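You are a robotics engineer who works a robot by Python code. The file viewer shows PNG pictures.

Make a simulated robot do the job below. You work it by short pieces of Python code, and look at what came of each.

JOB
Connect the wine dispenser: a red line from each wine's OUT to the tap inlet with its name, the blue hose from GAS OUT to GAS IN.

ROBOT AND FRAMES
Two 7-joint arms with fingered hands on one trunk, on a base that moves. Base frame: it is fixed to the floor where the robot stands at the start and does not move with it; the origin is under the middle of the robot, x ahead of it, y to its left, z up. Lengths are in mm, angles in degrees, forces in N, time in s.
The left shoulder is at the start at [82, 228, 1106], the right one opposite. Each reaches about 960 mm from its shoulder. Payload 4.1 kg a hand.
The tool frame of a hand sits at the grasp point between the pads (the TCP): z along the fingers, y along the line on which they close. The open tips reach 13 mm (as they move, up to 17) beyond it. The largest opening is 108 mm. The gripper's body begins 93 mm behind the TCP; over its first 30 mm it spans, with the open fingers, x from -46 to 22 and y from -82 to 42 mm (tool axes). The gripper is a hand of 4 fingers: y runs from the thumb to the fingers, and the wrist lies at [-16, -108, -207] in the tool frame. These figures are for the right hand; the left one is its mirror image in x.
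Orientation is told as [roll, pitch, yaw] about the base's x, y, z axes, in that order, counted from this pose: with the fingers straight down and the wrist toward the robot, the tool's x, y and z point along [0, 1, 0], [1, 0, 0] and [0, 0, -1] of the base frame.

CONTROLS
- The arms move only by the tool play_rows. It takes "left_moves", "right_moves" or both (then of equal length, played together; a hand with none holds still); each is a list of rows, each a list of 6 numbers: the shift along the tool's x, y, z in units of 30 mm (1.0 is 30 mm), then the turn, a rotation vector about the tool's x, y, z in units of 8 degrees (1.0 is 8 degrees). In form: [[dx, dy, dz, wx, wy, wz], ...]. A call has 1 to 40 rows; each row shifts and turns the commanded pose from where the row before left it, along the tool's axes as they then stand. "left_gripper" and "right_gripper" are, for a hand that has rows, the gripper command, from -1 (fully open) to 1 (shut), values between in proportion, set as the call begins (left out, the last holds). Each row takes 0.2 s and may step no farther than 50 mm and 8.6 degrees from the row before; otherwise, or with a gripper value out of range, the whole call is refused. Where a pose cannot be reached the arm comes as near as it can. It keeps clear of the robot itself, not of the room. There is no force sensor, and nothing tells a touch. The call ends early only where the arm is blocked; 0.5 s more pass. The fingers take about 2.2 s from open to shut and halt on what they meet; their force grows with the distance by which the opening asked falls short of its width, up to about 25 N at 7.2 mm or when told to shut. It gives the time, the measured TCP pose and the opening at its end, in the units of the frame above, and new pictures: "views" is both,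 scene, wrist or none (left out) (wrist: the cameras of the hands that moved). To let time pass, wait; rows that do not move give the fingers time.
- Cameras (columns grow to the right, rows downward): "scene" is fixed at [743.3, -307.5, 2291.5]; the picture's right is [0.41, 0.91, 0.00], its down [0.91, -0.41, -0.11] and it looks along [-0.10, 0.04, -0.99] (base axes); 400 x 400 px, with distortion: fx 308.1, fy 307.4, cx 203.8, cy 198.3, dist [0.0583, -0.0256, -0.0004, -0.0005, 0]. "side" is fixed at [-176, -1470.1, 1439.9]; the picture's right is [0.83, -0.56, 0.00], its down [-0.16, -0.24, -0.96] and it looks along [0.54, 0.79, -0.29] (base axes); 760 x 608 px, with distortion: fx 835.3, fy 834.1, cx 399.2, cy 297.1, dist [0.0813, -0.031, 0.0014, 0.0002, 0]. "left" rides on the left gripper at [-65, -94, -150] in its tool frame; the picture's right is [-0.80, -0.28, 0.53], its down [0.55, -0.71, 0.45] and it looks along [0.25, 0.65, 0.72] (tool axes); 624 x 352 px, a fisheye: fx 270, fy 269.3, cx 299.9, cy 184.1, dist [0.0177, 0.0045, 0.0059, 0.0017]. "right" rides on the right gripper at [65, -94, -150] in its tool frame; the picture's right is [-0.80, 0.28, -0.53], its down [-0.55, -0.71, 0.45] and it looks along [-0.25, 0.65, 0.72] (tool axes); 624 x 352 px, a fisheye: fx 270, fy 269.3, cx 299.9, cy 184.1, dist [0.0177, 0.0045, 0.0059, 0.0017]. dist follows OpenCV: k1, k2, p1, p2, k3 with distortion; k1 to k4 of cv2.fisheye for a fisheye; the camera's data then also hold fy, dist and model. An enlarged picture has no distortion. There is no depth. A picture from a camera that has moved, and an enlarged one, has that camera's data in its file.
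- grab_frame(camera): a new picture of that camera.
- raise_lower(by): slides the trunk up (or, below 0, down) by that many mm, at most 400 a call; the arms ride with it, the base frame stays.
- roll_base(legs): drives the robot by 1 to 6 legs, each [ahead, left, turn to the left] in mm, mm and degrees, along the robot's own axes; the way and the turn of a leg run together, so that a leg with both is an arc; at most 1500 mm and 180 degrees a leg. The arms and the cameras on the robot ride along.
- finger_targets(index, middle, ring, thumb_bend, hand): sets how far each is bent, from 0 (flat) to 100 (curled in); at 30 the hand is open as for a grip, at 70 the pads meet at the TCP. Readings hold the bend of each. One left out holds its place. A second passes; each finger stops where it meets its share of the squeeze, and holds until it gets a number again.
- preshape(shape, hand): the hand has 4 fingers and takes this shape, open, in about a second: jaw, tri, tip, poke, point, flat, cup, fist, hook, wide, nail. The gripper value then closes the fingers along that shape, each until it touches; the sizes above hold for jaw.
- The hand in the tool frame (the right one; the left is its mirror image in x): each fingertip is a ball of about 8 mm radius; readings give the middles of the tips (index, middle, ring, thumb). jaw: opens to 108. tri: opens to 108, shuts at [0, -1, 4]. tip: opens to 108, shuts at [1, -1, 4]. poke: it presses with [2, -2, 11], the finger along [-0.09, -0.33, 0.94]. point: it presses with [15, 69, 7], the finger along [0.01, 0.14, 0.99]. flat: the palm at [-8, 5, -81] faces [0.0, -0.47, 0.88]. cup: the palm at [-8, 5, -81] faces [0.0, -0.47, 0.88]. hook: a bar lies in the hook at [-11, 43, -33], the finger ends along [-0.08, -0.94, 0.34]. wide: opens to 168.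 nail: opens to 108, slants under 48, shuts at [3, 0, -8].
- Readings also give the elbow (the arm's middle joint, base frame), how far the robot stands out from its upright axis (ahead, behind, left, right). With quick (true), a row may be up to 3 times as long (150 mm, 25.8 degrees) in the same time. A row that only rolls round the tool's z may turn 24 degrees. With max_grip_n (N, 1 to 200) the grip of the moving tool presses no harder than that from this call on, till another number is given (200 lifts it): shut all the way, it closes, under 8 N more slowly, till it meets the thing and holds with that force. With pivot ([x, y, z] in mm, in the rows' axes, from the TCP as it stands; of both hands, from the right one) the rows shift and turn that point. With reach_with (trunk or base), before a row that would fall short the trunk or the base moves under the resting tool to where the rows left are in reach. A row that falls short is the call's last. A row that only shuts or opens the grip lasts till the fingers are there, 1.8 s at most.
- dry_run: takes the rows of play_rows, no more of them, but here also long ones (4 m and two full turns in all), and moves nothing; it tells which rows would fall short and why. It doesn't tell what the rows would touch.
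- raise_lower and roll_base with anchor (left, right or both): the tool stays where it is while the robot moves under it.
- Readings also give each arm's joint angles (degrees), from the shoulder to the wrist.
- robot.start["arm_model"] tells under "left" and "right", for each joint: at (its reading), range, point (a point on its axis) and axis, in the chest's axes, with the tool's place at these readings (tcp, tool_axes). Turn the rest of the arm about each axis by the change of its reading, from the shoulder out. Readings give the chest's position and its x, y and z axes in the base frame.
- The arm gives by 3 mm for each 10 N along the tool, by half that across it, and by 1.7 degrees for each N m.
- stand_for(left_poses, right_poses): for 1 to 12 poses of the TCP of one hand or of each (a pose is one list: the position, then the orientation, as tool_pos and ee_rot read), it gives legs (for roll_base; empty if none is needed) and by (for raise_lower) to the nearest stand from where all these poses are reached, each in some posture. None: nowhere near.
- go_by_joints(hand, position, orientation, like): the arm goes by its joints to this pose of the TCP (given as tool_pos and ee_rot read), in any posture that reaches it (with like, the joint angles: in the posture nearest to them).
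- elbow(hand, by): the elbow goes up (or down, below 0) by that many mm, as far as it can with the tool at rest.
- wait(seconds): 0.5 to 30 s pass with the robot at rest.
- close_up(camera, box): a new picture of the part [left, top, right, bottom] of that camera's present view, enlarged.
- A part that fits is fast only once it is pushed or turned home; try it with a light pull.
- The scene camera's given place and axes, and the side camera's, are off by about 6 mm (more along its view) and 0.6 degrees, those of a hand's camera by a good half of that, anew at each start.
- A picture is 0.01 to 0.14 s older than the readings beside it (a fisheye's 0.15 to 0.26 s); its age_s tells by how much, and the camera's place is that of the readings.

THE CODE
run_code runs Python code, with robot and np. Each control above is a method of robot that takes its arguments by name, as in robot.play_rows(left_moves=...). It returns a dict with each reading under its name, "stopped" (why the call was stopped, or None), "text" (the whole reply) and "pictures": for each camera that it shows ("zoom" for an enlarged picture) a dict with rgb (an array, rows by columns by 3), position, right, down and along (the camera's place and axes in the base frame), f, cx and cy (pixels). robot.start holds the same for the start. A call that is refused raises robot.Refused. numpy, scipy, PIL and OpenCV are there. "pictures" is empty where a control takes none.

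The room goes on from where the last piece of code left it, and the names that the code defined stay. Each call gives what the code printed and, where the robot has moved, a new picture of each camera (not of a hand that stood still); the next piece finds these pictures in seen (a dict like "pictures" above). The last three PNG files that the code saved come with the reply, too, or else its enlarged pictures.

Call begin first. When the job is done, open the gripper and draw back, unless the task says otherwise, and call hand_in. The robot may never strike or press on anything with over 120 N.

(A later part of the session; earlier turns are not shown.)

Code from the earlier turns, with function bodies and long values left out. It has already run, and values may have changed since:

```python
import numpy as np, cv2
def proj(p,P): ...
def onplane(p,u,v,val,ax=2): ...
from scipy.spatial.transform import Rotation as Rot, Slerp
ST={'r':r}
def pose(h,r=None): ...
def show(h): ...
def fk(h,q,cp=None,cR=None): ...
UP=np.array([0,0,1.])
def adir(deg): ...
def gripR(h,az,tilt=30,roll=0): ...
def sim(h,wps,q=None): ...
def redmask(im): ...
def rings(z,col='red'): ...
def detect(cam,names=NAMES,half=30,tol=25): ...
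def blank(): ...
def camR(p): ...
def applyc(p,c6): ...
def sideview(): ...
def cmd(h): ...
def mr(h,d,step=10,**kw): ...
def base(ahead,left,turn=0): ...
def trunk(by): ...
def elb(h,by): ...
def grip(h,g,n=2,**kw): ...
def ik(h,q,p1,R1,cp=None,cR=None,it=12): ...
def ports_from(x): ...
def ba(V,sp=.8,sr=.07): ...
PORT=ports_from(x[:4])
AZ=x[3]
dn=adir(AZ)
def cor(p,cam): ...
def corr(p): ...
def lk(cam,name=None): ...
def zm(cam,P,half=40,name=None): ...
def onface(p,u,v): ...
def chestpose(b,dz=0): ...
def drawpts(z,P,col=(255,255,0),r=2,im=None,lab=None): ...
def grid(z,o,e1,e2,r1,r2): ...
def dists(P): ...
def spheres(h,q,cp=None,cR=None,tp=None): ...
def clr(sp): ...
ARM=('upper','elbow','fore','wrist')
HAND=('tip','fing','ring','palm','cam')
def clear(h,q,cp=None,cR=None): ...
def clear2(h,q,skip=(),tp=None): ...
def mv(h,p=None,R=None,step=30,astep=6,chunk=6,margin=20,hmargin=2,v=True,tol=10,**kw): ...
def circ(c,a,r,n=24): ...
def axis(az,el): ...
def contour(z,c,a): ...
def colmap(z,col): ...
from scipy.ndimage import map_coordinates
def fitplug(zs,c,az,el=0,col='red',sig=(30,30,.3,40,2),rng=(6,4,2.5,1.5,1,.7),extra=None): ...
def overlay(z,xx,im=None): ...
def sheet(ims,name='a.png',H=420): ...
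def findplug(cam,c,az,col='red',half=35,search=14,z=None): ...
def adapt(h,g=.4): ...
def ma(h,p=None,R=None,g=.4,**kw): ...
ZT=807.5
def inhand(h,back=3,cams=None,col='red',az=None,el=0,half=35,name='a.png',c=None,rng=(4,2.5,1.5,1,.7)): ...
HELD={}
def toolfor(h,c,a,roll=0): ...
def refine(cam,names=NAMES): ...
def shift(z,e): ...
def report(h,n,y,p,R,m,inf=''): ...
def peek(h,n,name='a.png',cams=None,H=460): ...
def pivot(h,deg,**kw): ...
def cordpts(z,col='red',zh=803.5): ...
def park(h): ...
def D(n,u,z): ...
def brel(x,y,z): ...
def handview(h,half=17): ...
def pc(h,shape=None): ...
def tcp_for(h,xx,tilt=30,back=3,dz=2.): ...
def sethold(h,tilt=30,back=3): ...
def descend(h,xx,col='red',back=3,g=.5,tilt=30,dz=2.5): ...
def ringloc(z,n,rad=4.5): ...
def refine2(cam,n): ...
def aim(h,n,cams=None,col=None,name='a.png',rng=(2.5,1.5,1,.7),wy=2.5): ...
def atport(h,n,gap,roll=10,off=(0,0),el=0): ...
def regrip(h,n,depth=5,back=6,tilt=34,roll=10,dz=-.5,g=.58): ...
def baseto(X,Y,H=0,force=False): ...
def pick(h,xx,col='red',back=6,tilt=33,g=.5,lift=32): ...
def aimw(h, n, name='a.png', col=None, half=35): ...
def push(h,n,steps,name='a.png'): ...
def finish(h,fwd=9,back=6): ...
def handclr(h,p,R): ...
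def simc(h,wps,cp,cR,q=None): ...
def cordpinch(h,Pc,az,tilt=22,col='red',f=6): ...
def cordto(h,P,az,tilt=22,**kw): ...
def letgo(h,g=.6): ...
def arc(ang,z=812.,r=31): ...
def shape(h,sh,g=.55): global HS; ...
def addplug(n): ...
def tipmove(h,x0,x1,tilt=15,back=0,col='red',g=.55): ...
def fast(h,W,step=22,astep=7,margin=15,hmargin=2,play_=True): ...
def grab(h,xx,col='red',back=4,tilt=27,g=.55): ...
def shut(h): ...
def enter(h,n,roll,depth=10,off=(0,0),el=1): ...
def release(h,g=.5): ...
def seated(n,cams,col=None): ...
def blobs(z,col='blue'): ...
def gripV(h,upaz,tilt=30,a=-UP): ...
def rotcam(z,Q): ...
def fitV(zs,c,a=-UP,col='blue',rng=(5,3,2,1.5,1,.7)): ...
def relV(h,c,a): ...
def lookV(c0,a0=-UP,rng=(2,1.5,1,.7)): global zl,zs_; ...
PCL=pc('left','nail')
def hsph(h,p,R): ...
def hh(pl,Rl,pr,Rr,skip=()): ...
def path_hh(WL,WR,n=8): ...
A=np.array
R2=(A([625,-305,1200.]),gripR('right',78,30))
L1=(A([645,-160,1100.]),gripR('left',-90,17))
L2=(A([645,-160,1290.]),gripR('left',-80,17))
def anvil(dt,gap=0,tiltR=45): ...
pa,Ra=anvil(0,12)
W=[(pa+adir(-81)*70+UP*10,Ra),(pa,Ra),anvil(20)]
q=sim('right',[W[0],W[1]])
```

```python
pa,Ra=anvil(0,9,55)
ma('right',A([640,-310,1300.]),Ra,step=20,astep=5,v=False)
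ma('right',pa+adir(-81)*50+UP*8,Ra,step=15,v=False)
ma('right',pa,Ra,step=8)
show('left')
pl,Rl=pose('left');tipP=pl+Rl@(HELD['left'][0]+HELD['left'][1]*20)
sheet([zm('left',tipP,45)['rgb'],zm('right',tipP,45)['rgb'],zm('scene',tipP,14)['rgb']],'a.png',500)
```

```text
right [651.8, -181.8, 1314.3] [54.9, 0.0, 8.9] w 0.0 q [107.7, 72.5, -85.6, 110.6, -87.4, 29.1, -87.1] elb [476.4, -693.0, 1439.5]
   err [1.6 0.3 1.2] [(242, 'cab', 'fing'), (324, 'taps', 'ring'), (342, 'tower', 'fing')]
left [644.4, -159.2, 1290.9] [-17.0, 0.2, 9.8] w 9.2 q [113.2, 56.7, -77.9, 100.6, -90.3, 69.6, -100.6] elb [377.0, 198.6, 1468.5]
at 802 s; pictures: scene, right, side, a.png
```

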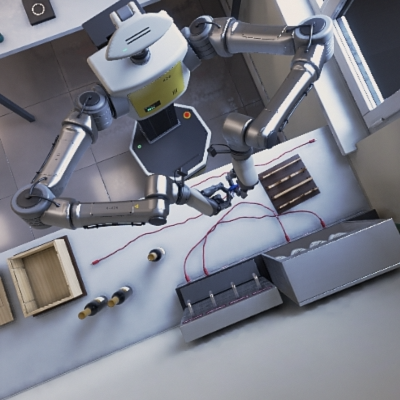

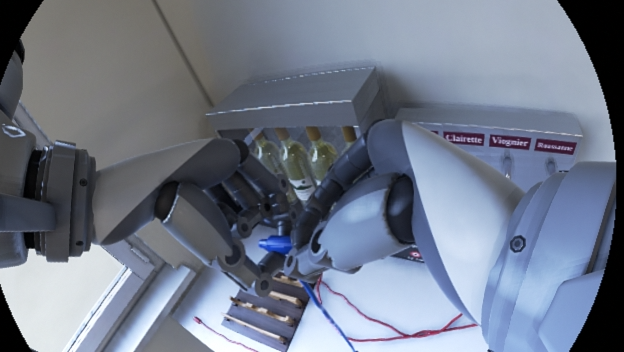

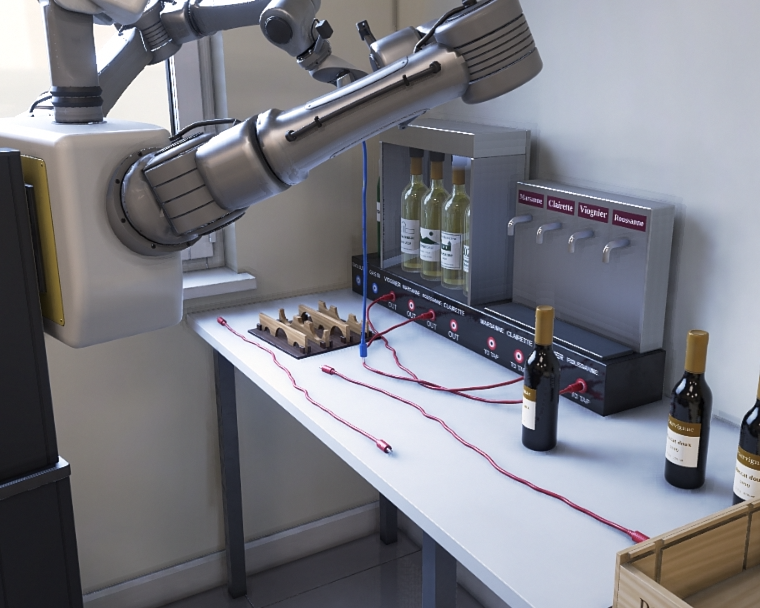

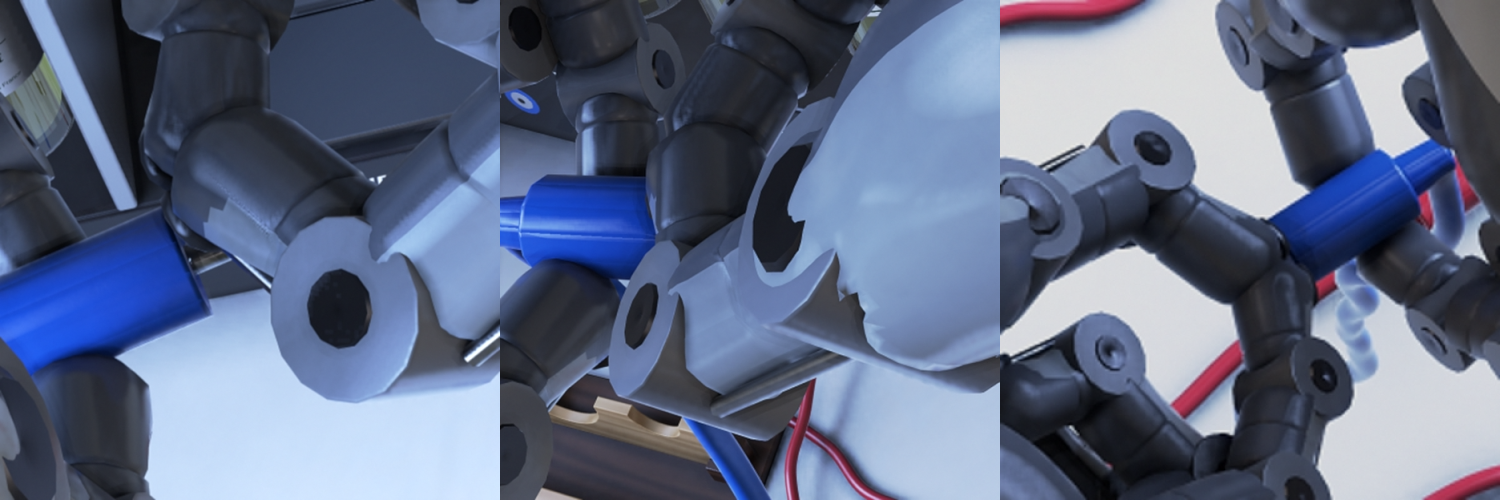

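```python
a0=adir(-81)
P0=anvil(0,0,55)[0];P1=anvil(19,0,55)[0]
mv('right',P0+a0*1.5+UP*2,Ra,step=2,v=False);im1=zm('left',tipP,45)['rgb']
mv('right',P1+a0*1.5,Ra,step=1.5,v=True);im2=zm('left',tipP,45)['rgb']
mv('right',P1+a0*8+UP*12,Ra,step=4,v=False);mv('right',P1+a0*70+UP*25,Ra,step=15,v=False)
HELD['left']=(HELD['left'][0]+A([0,0,1.5]),A([-np.cos(np.radians(30)),0,np.sin(np.radians(30))]))
y,zs=inhand('left',cams=['left','right'],col='blue',half=38,rng=(5,4,2.5,1.5,1,.7),name=None)
sheet([im1,im2]+[overlay(z,y) for z in zs],'a.png',400);print(ST['r']['left_grip_width'])
```

```text
right [651.4, -185.3, 1292.9] [54.9, 0.0, 8.9] w 0.0 q [105.9, 72.9, -86.1, 112.2, -90.9, 27.5, -85.0] elb [475.6, -696.5, 1430.1]
   err [ 0.8 -0.6 -1.2] [(238, 'cab', 'fing'), (311, 'taps', 'ring'), (333, 'tower', 'fing')]
plug [ 646.3 -165.  1299.   -79.9  -13. ] [] rel pinch (along,y,up) [5.  0.1 1.9] tilt 30.0 skew 0.3
0.0
at 813 s; pictures: scene, right, left, side, a.png
```

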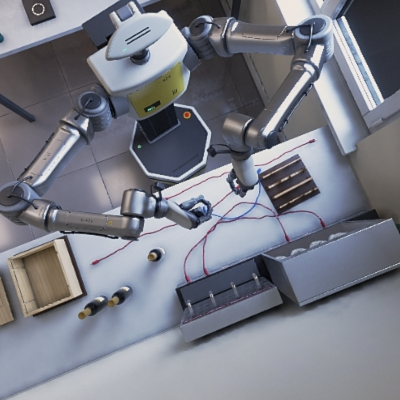

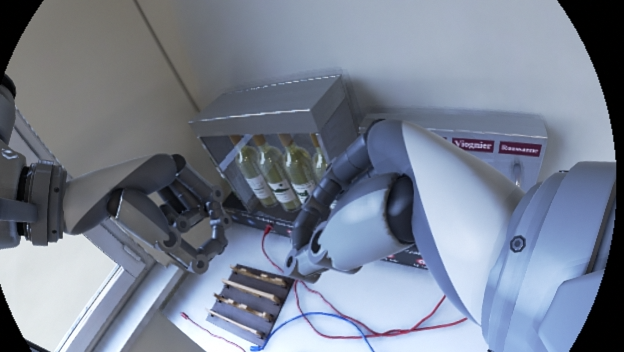

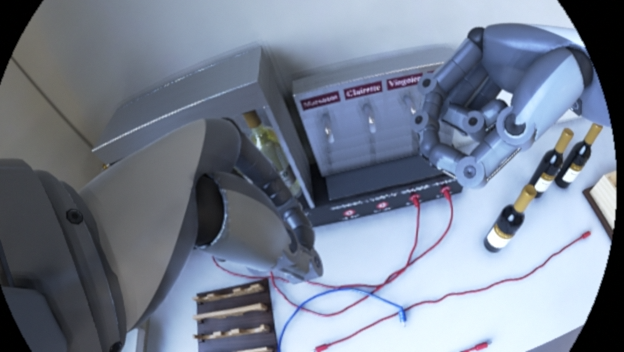

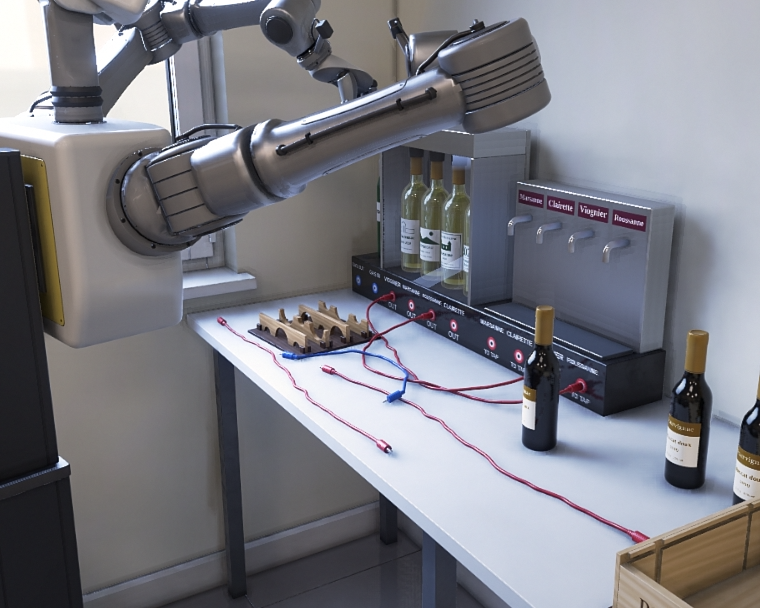

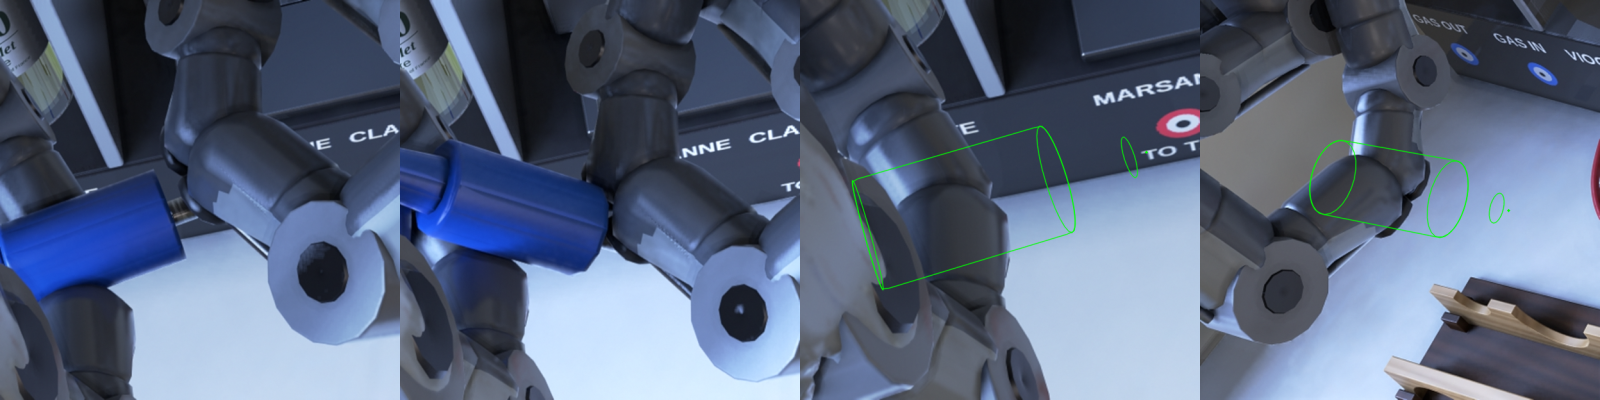

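```python
ma('right',A([600,-400,1400.]),gripR('right',70,25),step=25,astep=6,v=False)
z=zm('left',[680,-100,803],95);zs1=zm('side',[680,-100,803],110)
sheet([z['rgb'],zs1['rgb']],'a.png',700)
C=cordpts(z,'blue');print(len(C))
b,_=blobs(z,'blue');print([onplane(z,u,v,ZT) for u,v in b])
```

```text
306
[array([586.6,  43.2, 807.5])]
at 818 s; pictures: scene, right, side, a.png
```

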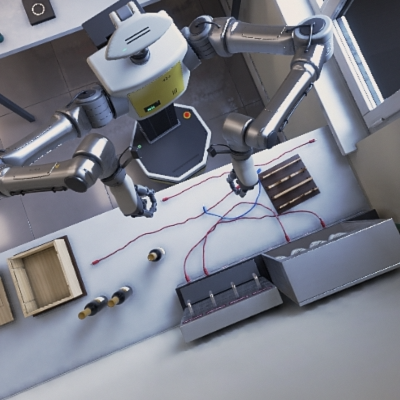

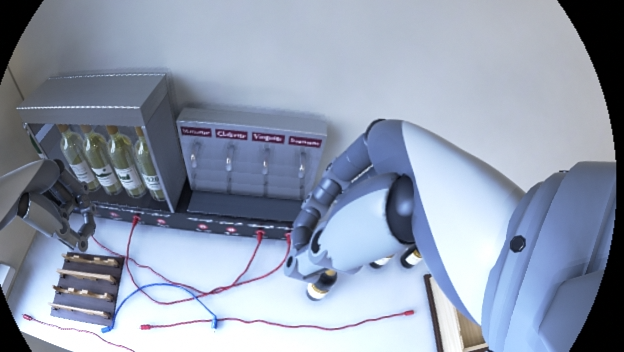

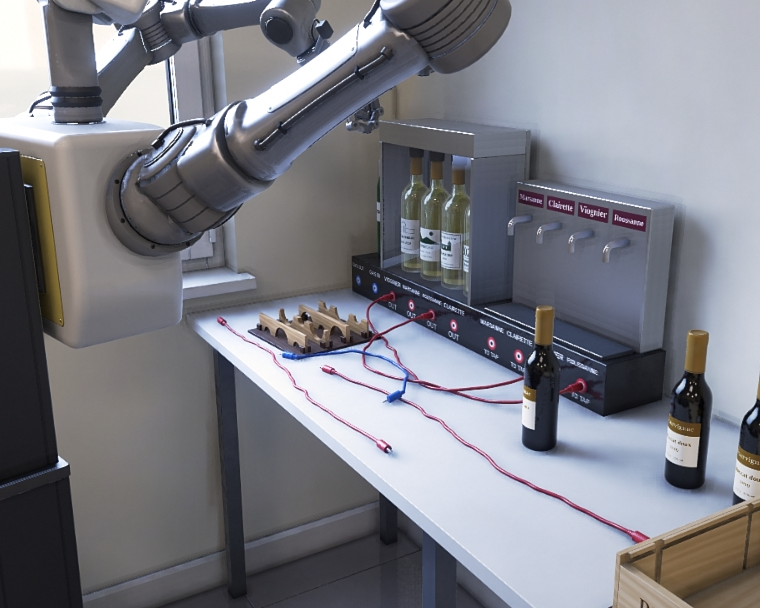

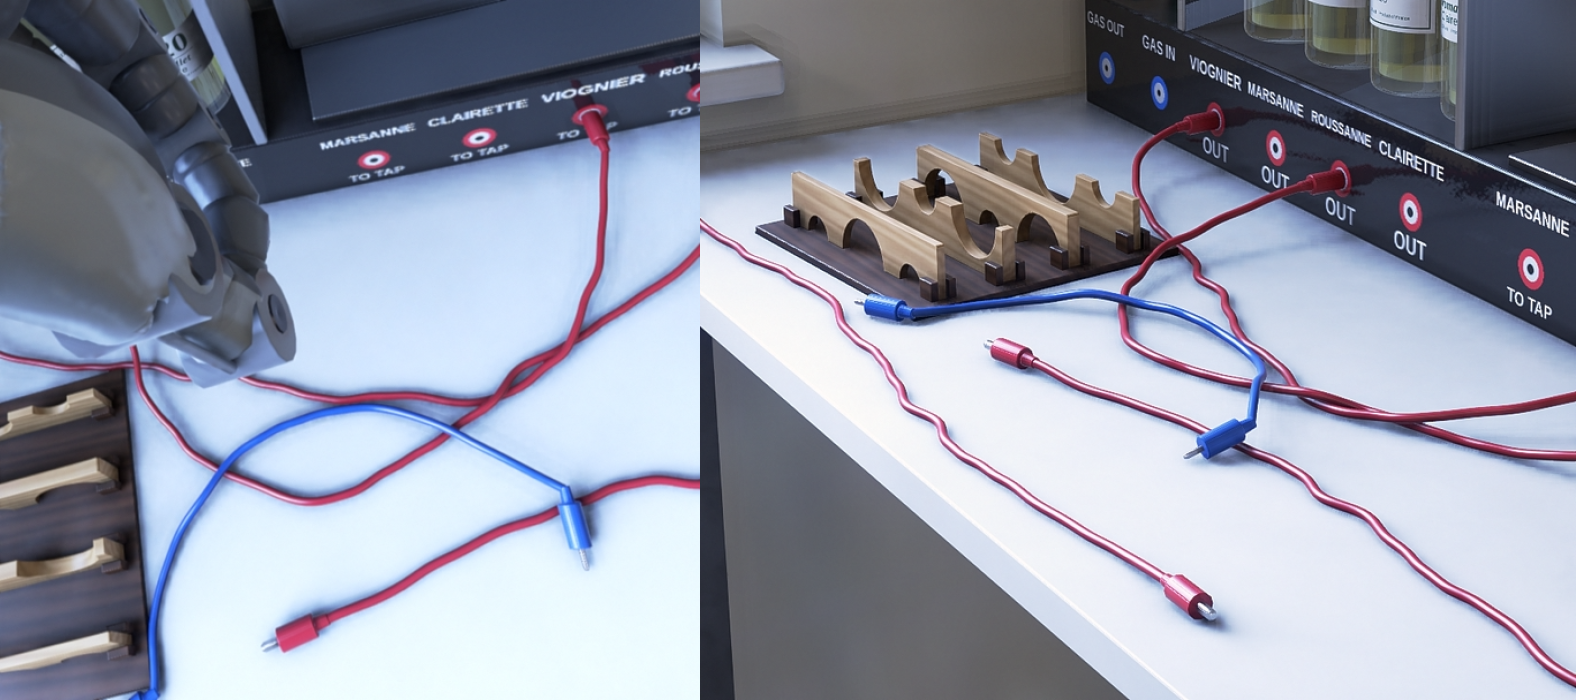

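```python
o=np.argsort(C[:,1]);print(C[o][::14].round(0)[:,:2].tolist())
Cr=cordpts(z,'red');k=(Cr[:,1]<-120)&(Cr[:,1]>-330)&(Cr[:,0]>600);o=np.argsort(Cr[k][:,1]);print(Cr[k][o][::10].round(0)[:,:2].tolist())
for az in(-125,-115):
    R=gripR('left',az,20);print(az);sim('left',[(A([660,-200,1000.]),gripR('left',-100,20)),(A([685,-235,810.]),R)])
```

```text
[[648.0, -264.0], [628.0, -263.0], [666.0, -255.0], [673.0, -246.0], [684.0, -233.0], [739.0, -146.0], [740.0, -138.0], [741.0, -124.0], [742.0, -115.0], [741.0, -99.0], [738.0, -71.0], [734.0, -60.0], [727.0, -41.0], [716.0, -25.0], [704.0, -12.0], [685.0, 7.0], [671.0, 18.0], [658.0, 26.0], [640.0, 34.0], [596.0, 38.0], [601.0, 39.0], [618.0, 39.0]]
[[652.0, -330.0], [762.0, -327.0], [654.0, -325.0], [760.0, -323.0], [777.0, -321.0], [772.0, -318.0], [655.0, -309.0], [936.0, -302.0], [655.0, -295.0], [654.0, -288.0], [653.0, -283.0], [652.0, -277.0], [736.0, -260.0], [646.0, -244.0], [645.0, -235.0], [723.0, -225.0], [727.0, -217.0], [727.0, -213.0], [715.0, -211.0], [642.0, -207.0], [730.0, -205.0], [733.0, -198.0], [735.0, -193.0], [949.0, -190.0], [738.0, -185.0], [703.0, -181.0], [741.0, -178.0], [701.0, -173.0], [632.0, -169.0], [742.0, -167.0], [744.0, -164.0], [697.0, -161.0], [695.0, -157.0], [745.0, -153.0], [745.0, -151.0], [746.0, -148.0], [625.0, -146.0], [747.0, -142.0], [690.0, -139.0], [689.0, -136.0], [688.0, -134.0], [620.0, -131.0], [747.0, -128.0], [747.0, -125.0], [748.0, -122.0]]
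-125
[ 660. -200. 1000.] q [  87.   46.  -88.  102. -115.   41. -104.] err 0.000 end [(210, 'wall', 'elbow'), (214, 'table', 'ring'), (217, 'cab', 'fing')] worst (201, 'wall', 'elbow')
[ 685. -235.  810.] q [  59.   29.  -74.   69.  -97.   34. -172.] err 0.085 end [(24, 'table', 'ring'), (132, 'slats', 'fore'), (162, 'plinth', 'fing')] worst (24, 'table', 'ring')
-115
[ 660. -200. 1000.] q [  87.   46.  -88.  102. -115.   41. -104.] err 0.000 end [(210, 'wall', 'elbow'), (214, 'table', 'ring'), (217, 'cab', 'fing')] worst (201, 'wall', 'elbow')
[ 685. -235.  810.] q [  75.   29. -101.   73.  -95.   16. -144.] err 0.000 end [(24, 'table', 'ring'), (161, 'slats', 'fore'), (171, 'plinth', 'fing')] worst (24, 'table', 'ring')
at 818 s; pictures: none, as the robot has not moved
```

```python
def tryb(h,b,dz,W,q0):
    cp,cR=chestpose(b,dz);q=np.array(q0,float);p,R,_=fk(h,q,cp,cR);worst=(999,);em=0;out=[]
    for k,(p1,R1) in enumerate(W):
        rv=Rot.from_matrix(R.T@R1).as_rotvec();n=int(max(1,np.linalg.norm(p1-p)//50,np.degrees(np.linalg.norm(rv))//12))
        for i in range(1,n+1):
            q,e=ik(h,q,p+(p1-p)*i/n,R@Rot.from_rotvec(rv*i/n).as_matrix(),cp,cR);em=max(em,e)
            if k>0: worst=min(worst,clr([s for s in spheres(h,q,cp,cR) if s[0] not in HAND])[0])
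        p,R=p1,R1
    return worst,round(em,3),q.round(0)
print(HAND,ARM)
Rg=gripR('left',AZ,30,-15);pg=PORT['GO']-dn*19-Rg@PCL
W=[(A([800,200,1100.]),gripR('left',10,25)),(A([870,360,812.]),gripR('left',15,28)),(pg,Rg)]
q0=[97.6,54,-85,110,-110,53,-60]
for b in [(250,-140,0),(250,-200,0),(250,-140,-15),(250,-80,-15),(250,-200,15),(230,-260,20),(250,-140,15)]:
    for dz in (0,-120):
        print(b,dz,tryb('left',b,dz,W,q0))
```

```text
('tip', 'fing', 'ring', 'palm', 'cam') ('upper', 'elbow', 'fore', 'wrist')
(250, -140, 0) 0 ((22, 'wall', 'elbow'), np.float64(0.001), array([  74.,   57., -112.,   76., -145.,   67.,  -17.]))
(250, -140, 0) -120 ((11, 'wall', 'elbow'), np.float64(0.001), array([  87.,   67., -113.,   88., -139.,   72.,  -24.]))
(250, -200, 0) 0 ((55, 'wall', 'elbow'), np.float64(0.001), array([  71.,   61., -110.,   71., -147.,   61.,  -21.]))
(250, -200, 0) -120 ((47, 'wall', 'elbow'), np.float64(0.001), array([  83.,   71., -111.,   83., -141.,   65.,  -29.]))
(250, -140, -15) 0 ((24, 'wall', 'elbow'), np.float64(0.001), array([  69.,   75., -117.,   86., -147.,   67.,   -7.]))
(250, -140, -15) -120 ((13, 'wall', 'elbow'), np.float64(0.001), array([  91.,   86., -129.,   97., -141.,   69.,  -15.]))
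(250, -80, -15) 0 ((-1, 'wall', 'elbow'), np.float64(0.001), array([  72.,   71., -118.,   89., -144.,   73.,   -4.]))
(250, -80, -15) -120 ((-14, 'wall', 'elbow'), np.float64(0.001), array([  92.,   80., -128.,  101., -138.,   75.,  -11.]))
(250, -200, 15) 0 ((63, 'slats', 'wrist'), np.float64(0.001), array([  75.,   39., -108.,   55., -144.,   57.,  -31.]))
(250, -200, 15) -120 ((61, 'wall', 'elbow'), np.float64(0.001), array([  86.,   49., -107.,   69., -138.,   63.,  -37.]))
(230, -260, 20) 0 ((63, 'slats', 'wrist'), np.float64(0.001), array([  72.,   27., -102.,   26., -138.,   42.,  -50.]))
(230, -260, 20) -120 ((63, 'slats', 'wrist'), np.float64(0.002), array([  84.,   40., -104.,   48., -134.,   52.,  -50.]))
(250, -140, 15) 0 ((36, 'wall', 'elbow'), np.float64(0.001), array([  78.,   36., -110.,   60., -143.,   64.,  -27.]))
(250, -140, 15) -120 ((24, 'wall', 'elbow'), np.float64(0.001), array([  89.,   45., -109.,   73., -137.,   69.,  -32.]))
at 818 s; pictures: none, as the robot has not moved
```

```python
Wp=[(A([690,-200,1000.]),gripR('left',-100,20)),(A([692,-222,810.]),gripR('left',-122,20))]
for b in [(250,-200,5),(200,-200,0),(250,-200,-10)]:
    for dz in (0,-100): print(b,dz,tryb('left',b,dz,Wp,ST['r']['left_joint angles']))
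ma('right',brel(400,-330,1520),gripR('right',60,20),step=30,v=True)
grip('left',.62,n=3,max_grip_n=200)
ma('left',brel(480,30,1400),gripR('left',-85,15),step=30,v=True)
```

```text
(250, -200, 5) 0 ((120, 'table', 'wrist'), np.float64(0.0), array([  77.,   33., -103.,  110., -153.,   35.,  -83.]))
(250, -200, 5) -100 ((120, 'table', 'wrist'), np.float64(0.001), array([  85.,   39.,  -97.,  118., -138.,   38.,  -90.]))
(200, -200, 0) 0 ((120, 'table', 'wrist'), np.float64(0.0), array([  76.,   38., -102.,  105., -148.,   30.,  -88.]))
(200, -200, 0) -100 ((120, 'table', 'wrist'), np.float64(0.001), array([  83.,   45.,  -96.,  112., -132.,   34.,  -98.]))
(250, -200, -10) 0 ((120, 'table', 'wrist'), np.float64(0.001), array([  67.,   50.,  -98.,  122., -161.,   43.,  -78.]))
(250, -200, -10) -100 ((120, 'table', 'wrist'), np.float64(0.001), array([  80.,   56.,  -97.,  130., -148.,   45.,  -78.]))
right [525.0, -525.8, 1518.5] [20.3, 0.1, -29.7] w 0.0 q [142.4, 95.0, -77.3, 98.0, -80.0, 112.8, -102.9] elb [310.1, -781.9, 1485.8]
   err [ 0.8 -3.4 -1.5] [(483, 'table', 'upper'), (507, 'bottle', 'upper'), (528, 'crate', 'upper')]
left w 19.6 [-1.4, 17.8, -6.9] [-1.6, -17.6, -9.3]
left [543.0, -156.6, 1399.1] [-15.0, -0.3, 4.9] w 19.6 q [123.0, 62.8, -71.1, 103.4, -77.8, 80.0, -105.9] elb [324.7, 206.9, 1516.2]
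   err [-1.4 -2.4 -0.9] [(201, 'wall', 'elbow'), (370, 'cab', 'fing'), (482, 'taps', 'fing')]
at 827 s; pictures: scene, right, left, side
```

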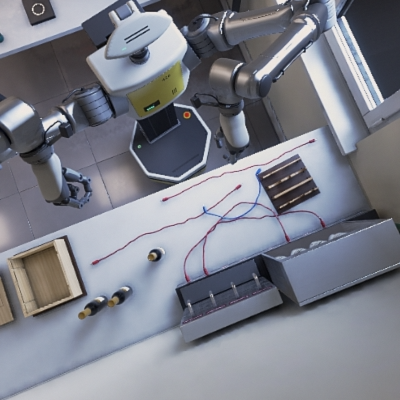

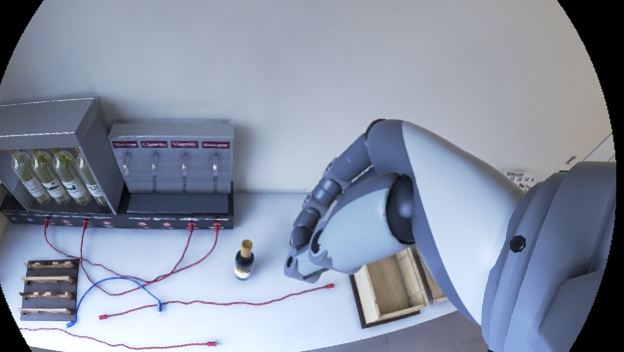

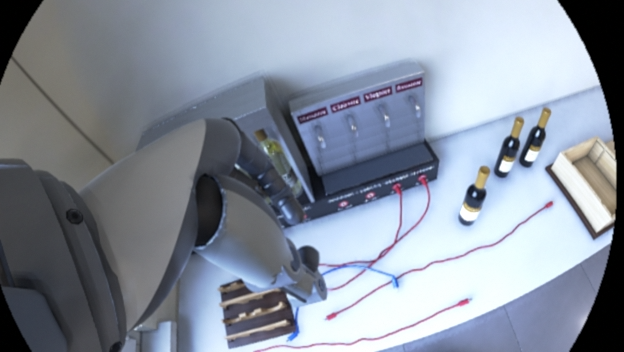

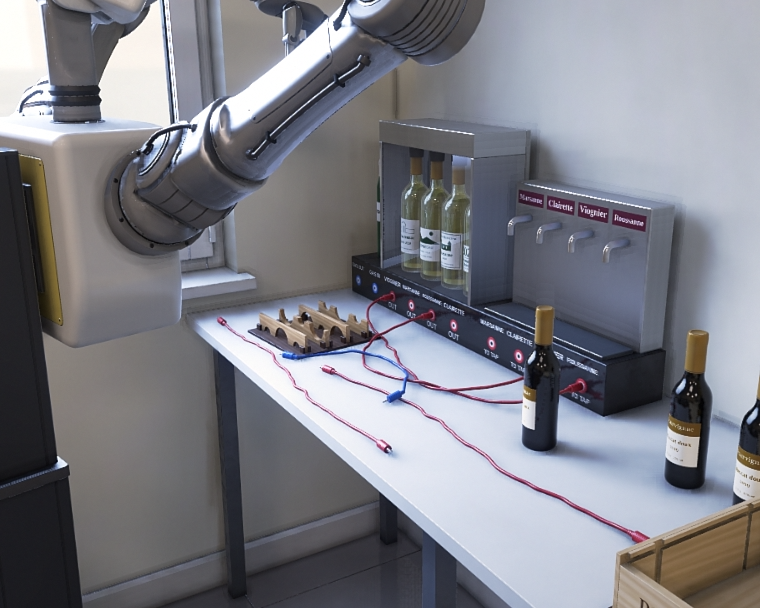

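```python
baseto(245,-200,6)
h='left'
ma(h,A([700,-190,1100.]),gripR('left',-105,20),step=30,v=False)
ma(h,A([690,-215,900.]),gripR('left',-122,20),step=25)
z=zm(h,[690,-222,803],60);C=cordpts(z,'blue');o=np.argsort(C[:,1]);print(C[o][::12].round(0)[:,:2].tolist())
sheet([z['rgb']],'a.png',500)
```

```text
way (129, 'wall', 'elbow', 'left')
base [241.5, -198.5, 6.4]
left [691.9, -217.0, 898.3] [-19.7, 0.2, -31.8] w 19.6 q [80.1, 39.2, -93.5, 115.6, -136.8, 38.7, -96.2] elb [654.6, 209.6, 1241.4]
   err [ 1.9 -2.  -1.7] [(112, 'table', 'ring'), (175, 'cab', 'elbow'), (176, 'plinth', 'fing')]
[[648.0, -266.0], [642.0, -265.0], [660.0, -264.0], [663.0, -261.0], [666.0, -258.0], [646.0, -257.0], [642.0, -256.0], [637.0, -256.0], [634.0, -255.0], [671.0, -252.0], [678.0, -244.0], [684.0, -236.0], [690.0, -228.0], [694.0, -220.0], [726.0, -179.0], [727.0, -176.0], [725.0, -175.0], [726.0, -172.0], [731.0, -170.0], [732.0, -168.0]]
at 839 s; pictures: scene, right, left, side, a.png
```

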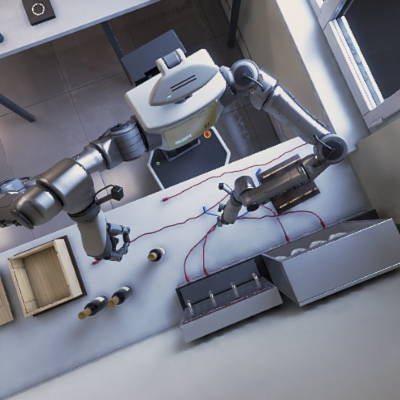

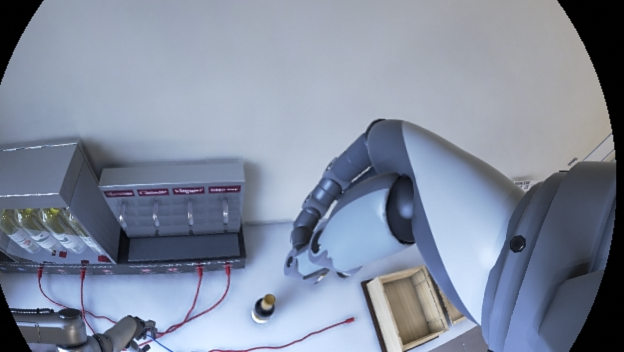

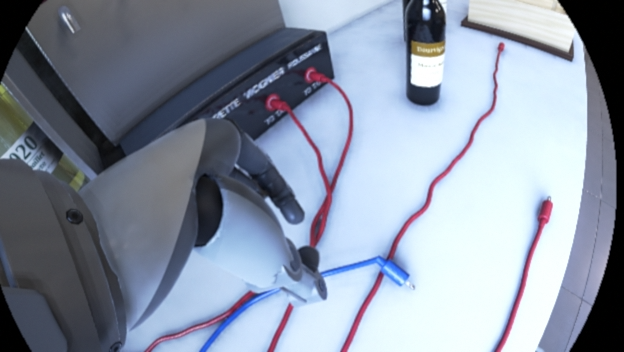

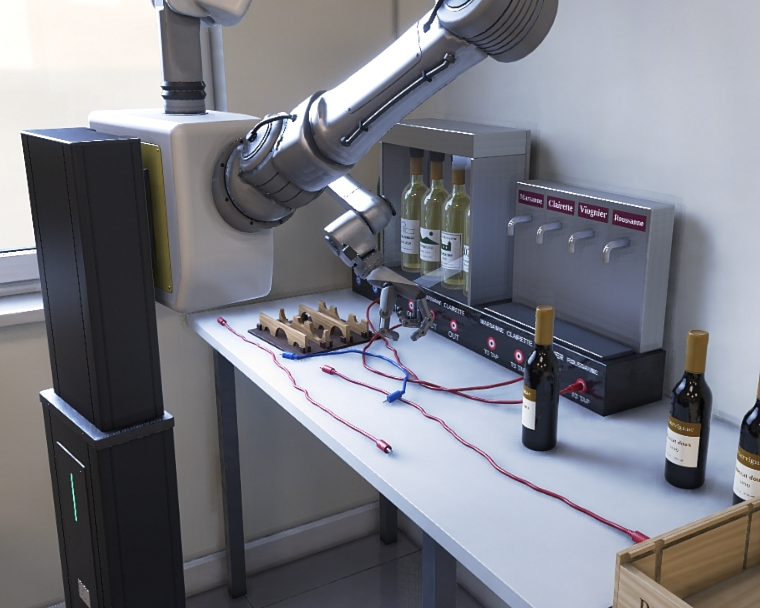

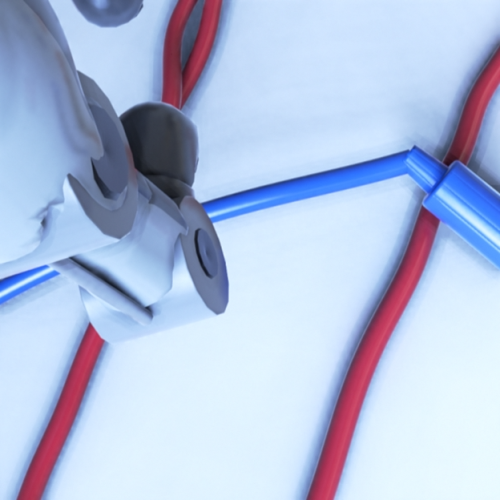

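```python
def cord3d(z1,z2,col,zr=(801,830),n=12):
    m1=(colmap(z1,col)>.5).astype(np.uint8);dt=cv2.distanceTransform(m1,cv2.DIST_L2,5);mx=(dt>=cv2.dilate(dt,np.ones((3,3))))&(dt>2.5)
    v,u=np.nonzero(mx);d2=cv2.distanceTransform((colmap(z2,col)>.5).astype(np.uint8),cv2.DIST_L2,5);out=[]
    for a_,b_ in list(zip(u,v))[::max(1,len(u)//n)]:
        P=np.array([onplane(z1,a_,b_,zz) for zz in np.arange(*zr,.5)]);uv=proj(z2,P);s=map_coordinates(d2,[uv[:,1],uv[:,0]],order=1)
        if s.max()>1.5: out.append((P*s[:,None]).sum(0)/s.sum())
    return np.array(out)
z2=zm('side',[690,-222,806],35);Q=cord3d(z,z2,'blue',n=24);print(Q[np.argsort(Q[:,1])].round(0));sheet([z2['rgb']],'a.png',400)
```

```text
[[ 646. -263.  812.]
 [ 637. -263.  810.]
 [ 653. -261.  812.]
 [ 660. -260.  813.]
 [ 651. -257.  809.]
 [ 663. -256.  813.]
 [ 649. -256.  808.]
 [ 645. -256.  807.]
 [ 643. -255.  807.]
 [ 641. -255.  806.]
 [ 638. -255.  806.]
 [ 634. -254.  805.]
 [ 665. -253.  813.]
 [ 672. -244.  814.]
 [ 679. -236.  815.]
 [ 681. -233.  816.]
 [ 686. -227.  816.]
 [ 688. -225.  816.]
 [ 723. -179.  810.]
 [ 719. -176.  814.]
 [ 725. -176.  809.]
 [ 727. -174.  808.]
 [ 728. -172.  807.]
 [ 723. -170.  812.]
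 [ 730. -169.  806.]
 [ 732. -168.  805.]
 [ 725. -167.  811.]]
at 841 s; pictures: a.png
```

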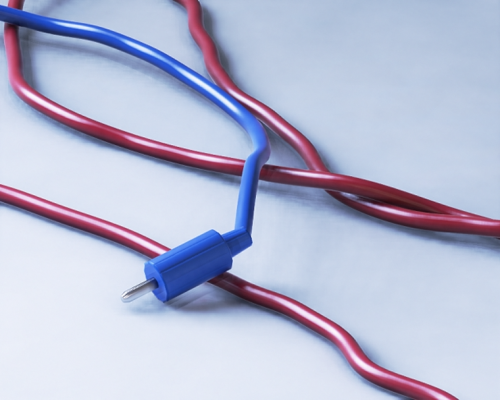

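```python
def cw(P,az,tilt=22,h='left'):
    R=gripR(h,az,tilt);return A(P,float)-R@pc(h,'nail'),R
WC=[cw([700,-150,1000],-115),cw([690,-60,1150],-100),cw([760,-40,1230],-90),cw([860,20,1220],-90),cw([860,50,1160],-90),cw([862,170,1090],-80),cw([865,290,1000],-50,28),cw([840,370,900],-10,28),cw([815,378,812],0,28)]
sim('left',WC)
Pc=A([686.,-227,819.5])
ma(h,*cw(Pc+UP*40,-126,20),step=12,v=False);ma(h,*cw(Pc+UP*16,-126,20),step=6,v=False)
z=zm(h,Pc,45);z2=zm('side',Pc,25);Q=cord3d(z,z2,'blue',n=16);print(Q[np.argsort(Q[:,1])].round(0))
pm,Rm=pose(h);m=pm+Rm@PCL;print(m)
sheet([drawpts(z,[Pc-UP*4],(255,255,0),3),drawpts(z2,[Pc-UP*4],(255,255,0),3)],'a.png',450)
```

```text
[ 699.7 -151.3  991.6] q [  88.   54.  -93.  123. -125.   37.  -97.] err 0.000 end [(117, 'wall', 'elbow'), (162, 'cab', 'fing'), (196, 'taps', 'fing')] worst (117, 'wall', 'elbow')
[ 690.1  -61.3 1141.6] q [ 104.   77.  -91.  132. -101.   43. -102.] err 0.000 end [(52, 'wall', 'elbow'), (182, 'cab', 'fing'), (247, 'taps', 'fing')] worst (52, 'wall', 'elbow')
[ 760.3  -41.3 1221.6] q [ 110.   76.  -89.  118.  -89.   50. -108.] err 0.000 end [(63, 'wall', 'elbow'), (114, 'cab', 'fing'), (233, 'tower', 'fing')] worst (56, 'wall', 'elbow')
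[ 860.3   18.7 1211.6] q [ 102.   74.  -90.   99.  -80.   46. -131.] err 0.000 end [(18, 'cab', 'fing'), (60, 'wall', 'elbow'), (192, 'tower', 'fing')] worst (18, 'cab', 'fing')
[ 860.3   48.7 1151.6] q [  96.   76.  -92.  100.  -82.   39. -133.] err 0.000 end [(20, 'cab', 'fing'), (45, 'wall', 'elbow'), (163, 'gas', 'fing')] worst (20, 'cab', 'fing')
[ 862.5  168.8 1081.6] q [  87.   83.  -95.   97.  -83.   32. -137.] err 0.000 end [(15, 'wall', 'elbow'), (27, 'cab', 'fing'), (75, 'gas', 'fing')] worst (15, 'wall', 'elbow')
[866.6 288.6 991.7] q [  81.   85. -100.   94. -116.   27.  -87.] err 0.000 end [(-5, 'wall', 'elbow'), (61, 'gas', 'fing'), (72, 'cab', 'fing')] worst (-5, 'wall', 'elbow')
[842.2 369.9 891.7] q [  68.   77.  -93.   93. -141.   56.  -37.] err 0.000 end [(11, 'wall', 'elbow'), (99, 'slats', 'fing'), (100, 'table', 'ring')] worst (1, 'wall', 'elbow')
[817.1 378.3 803.7] q [  61.   69.  -94.   87. -146.   61.  -24.] err 0.000 end [(12, 'table', 'ring'), (25, 'wall', 'elbow'), (51, 'slats', 'palm')] worst (12, 'table', 'ring')
[[ 662. -256.  812.]
 [ 664. -254.  811.]
 [ 665. -253.  811.]
 [ 666. -251.  812.]
 [ 668. -250.  812.]
 [ 669. -248.  813.]
 [ 671. -245.  813.]
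 [ 672. -244.  813.]
 [ 673. -242.  813.]
 [ 675. -241.  813.]
 [ 676. -238.  814.]
 [ 678. -236.  814.]
 [ 680. -234.  814.]
 [ 681. -232.  814.]
 [ 687. -226.  818.]
 [ 689. -223.  819.]
 [ 690. -222.  818.]]
[ 687.7 -225.6  836.8]
at 847 s; pictures: scene, left, side, a.png
```

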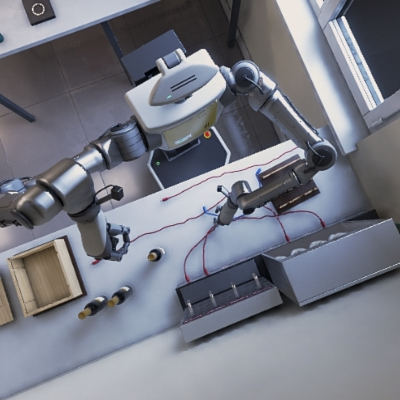

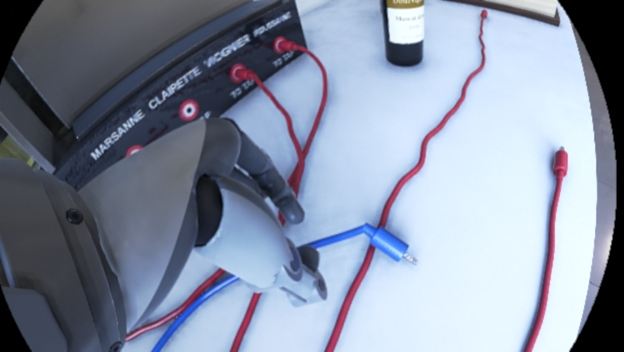

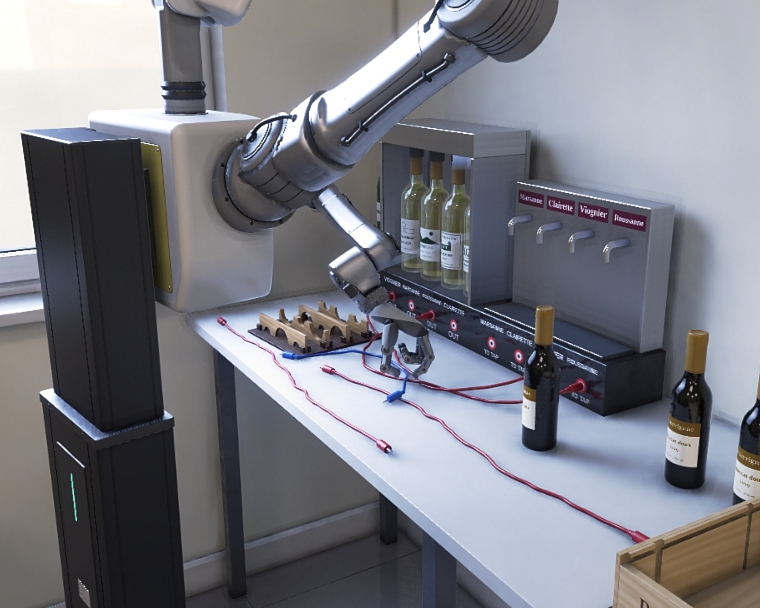

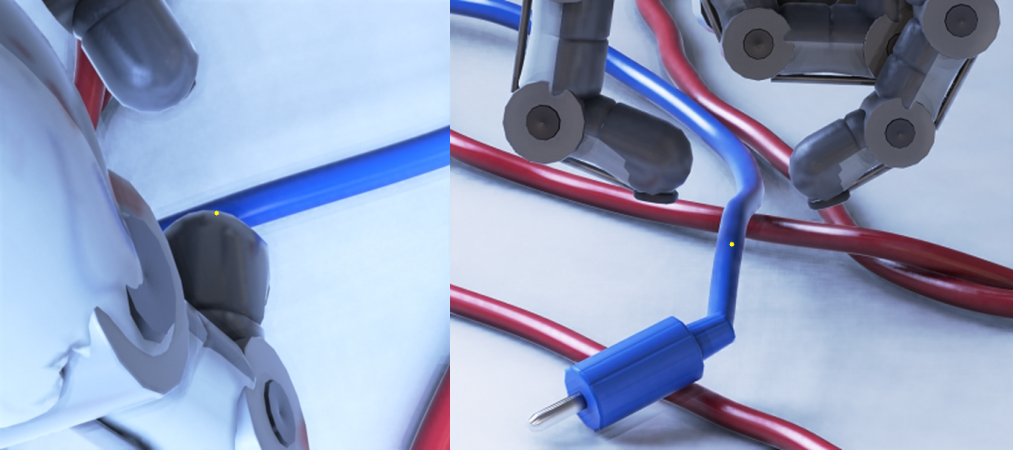

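```python
mv(h,*cw(Pc+UP*0.5,-126,20),step=3,v=False)
grip(h,1,n=8,max_grip_n=10)
ma(h,*cw(Pc+UP*60+A([5,20,0]),-122,20),step=6)
pm,Rm=pose(h);m=pm+Rm@PCL
sheet([zm(h,m,50)['rgb'],zm('side',m,45)['rgb']],'a.png',450)
```

```text
left w 0.0 [-5.7, 5.5, -6.9] [-1.9, -9.7, -7.4]
left [689.8, -208.8, 871.0] [-20.2, 0.1, -32.1] w 0.0 q [76.3, 39.4, -93.9, 114.2, -139.5, 37.3, -97.7] elb [648.2, 216.2, 1216.0]
   err [-0.9 -0.8 -0. ] [(85, 'table', 'ring'), (170, 'plinth', 'fing'), (172, 'wall', 'elbow')]
at 858 s; pictures: scene, left, side, a.png
```

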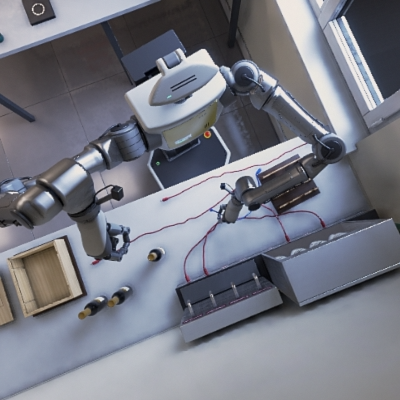

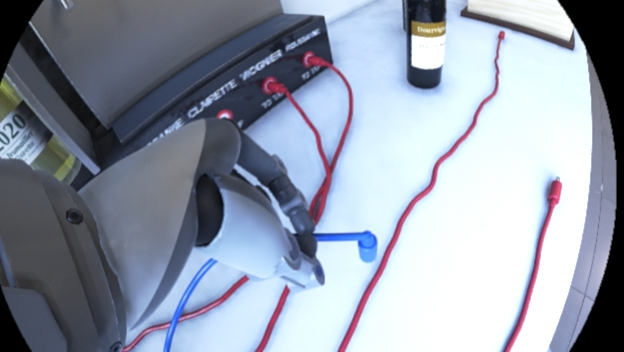

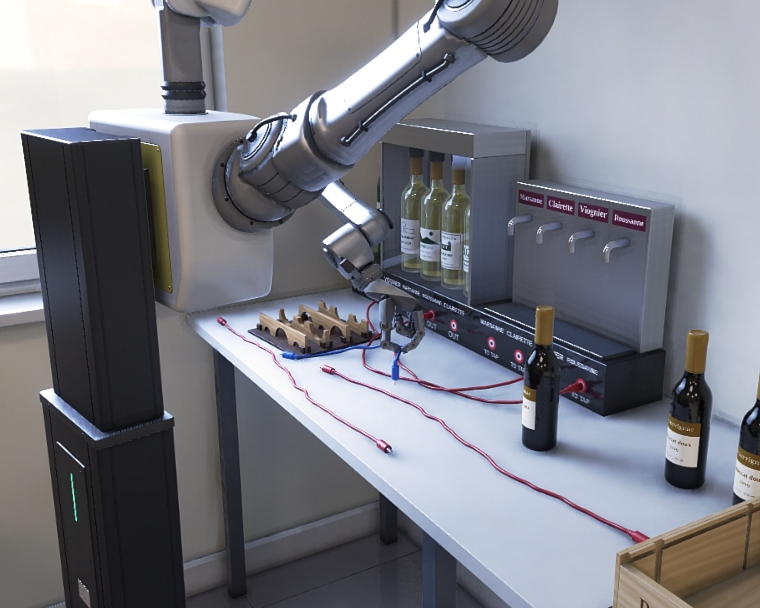

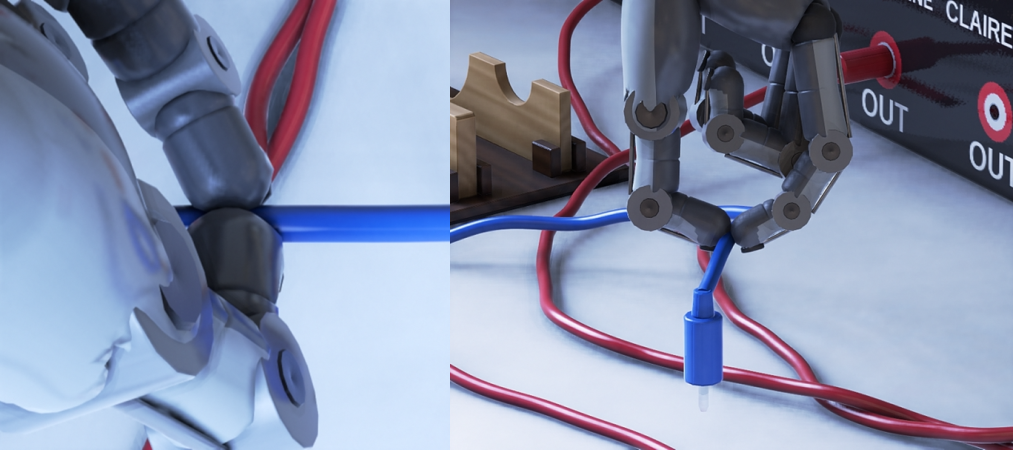

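```python
fast(h,[cw([700,-170,980],-112),cw([690,-110,1120],-100),cw([700,-80,1220],-90),cw([720,-60,1260],-85)],step=15);adapt(h);show(h)
pm,Rm=pose(h);m=pm+Rm@PCL
sheet([zm(h,m,50)['rgb'],zm('side',m-UP*220,150)['rgb']],'a.png',500)
```

```text
left [720.8, -60.1, 1252.2] [-22.2, 0.3, 4.8] w 0.0 q [109.3, 76.0, -77.6, 123.7, -90.0, 61.6, -95.3] elb [489.3, 336.3, 1446.1]
at 867 s; pictures: scene, left, side, a.png
```

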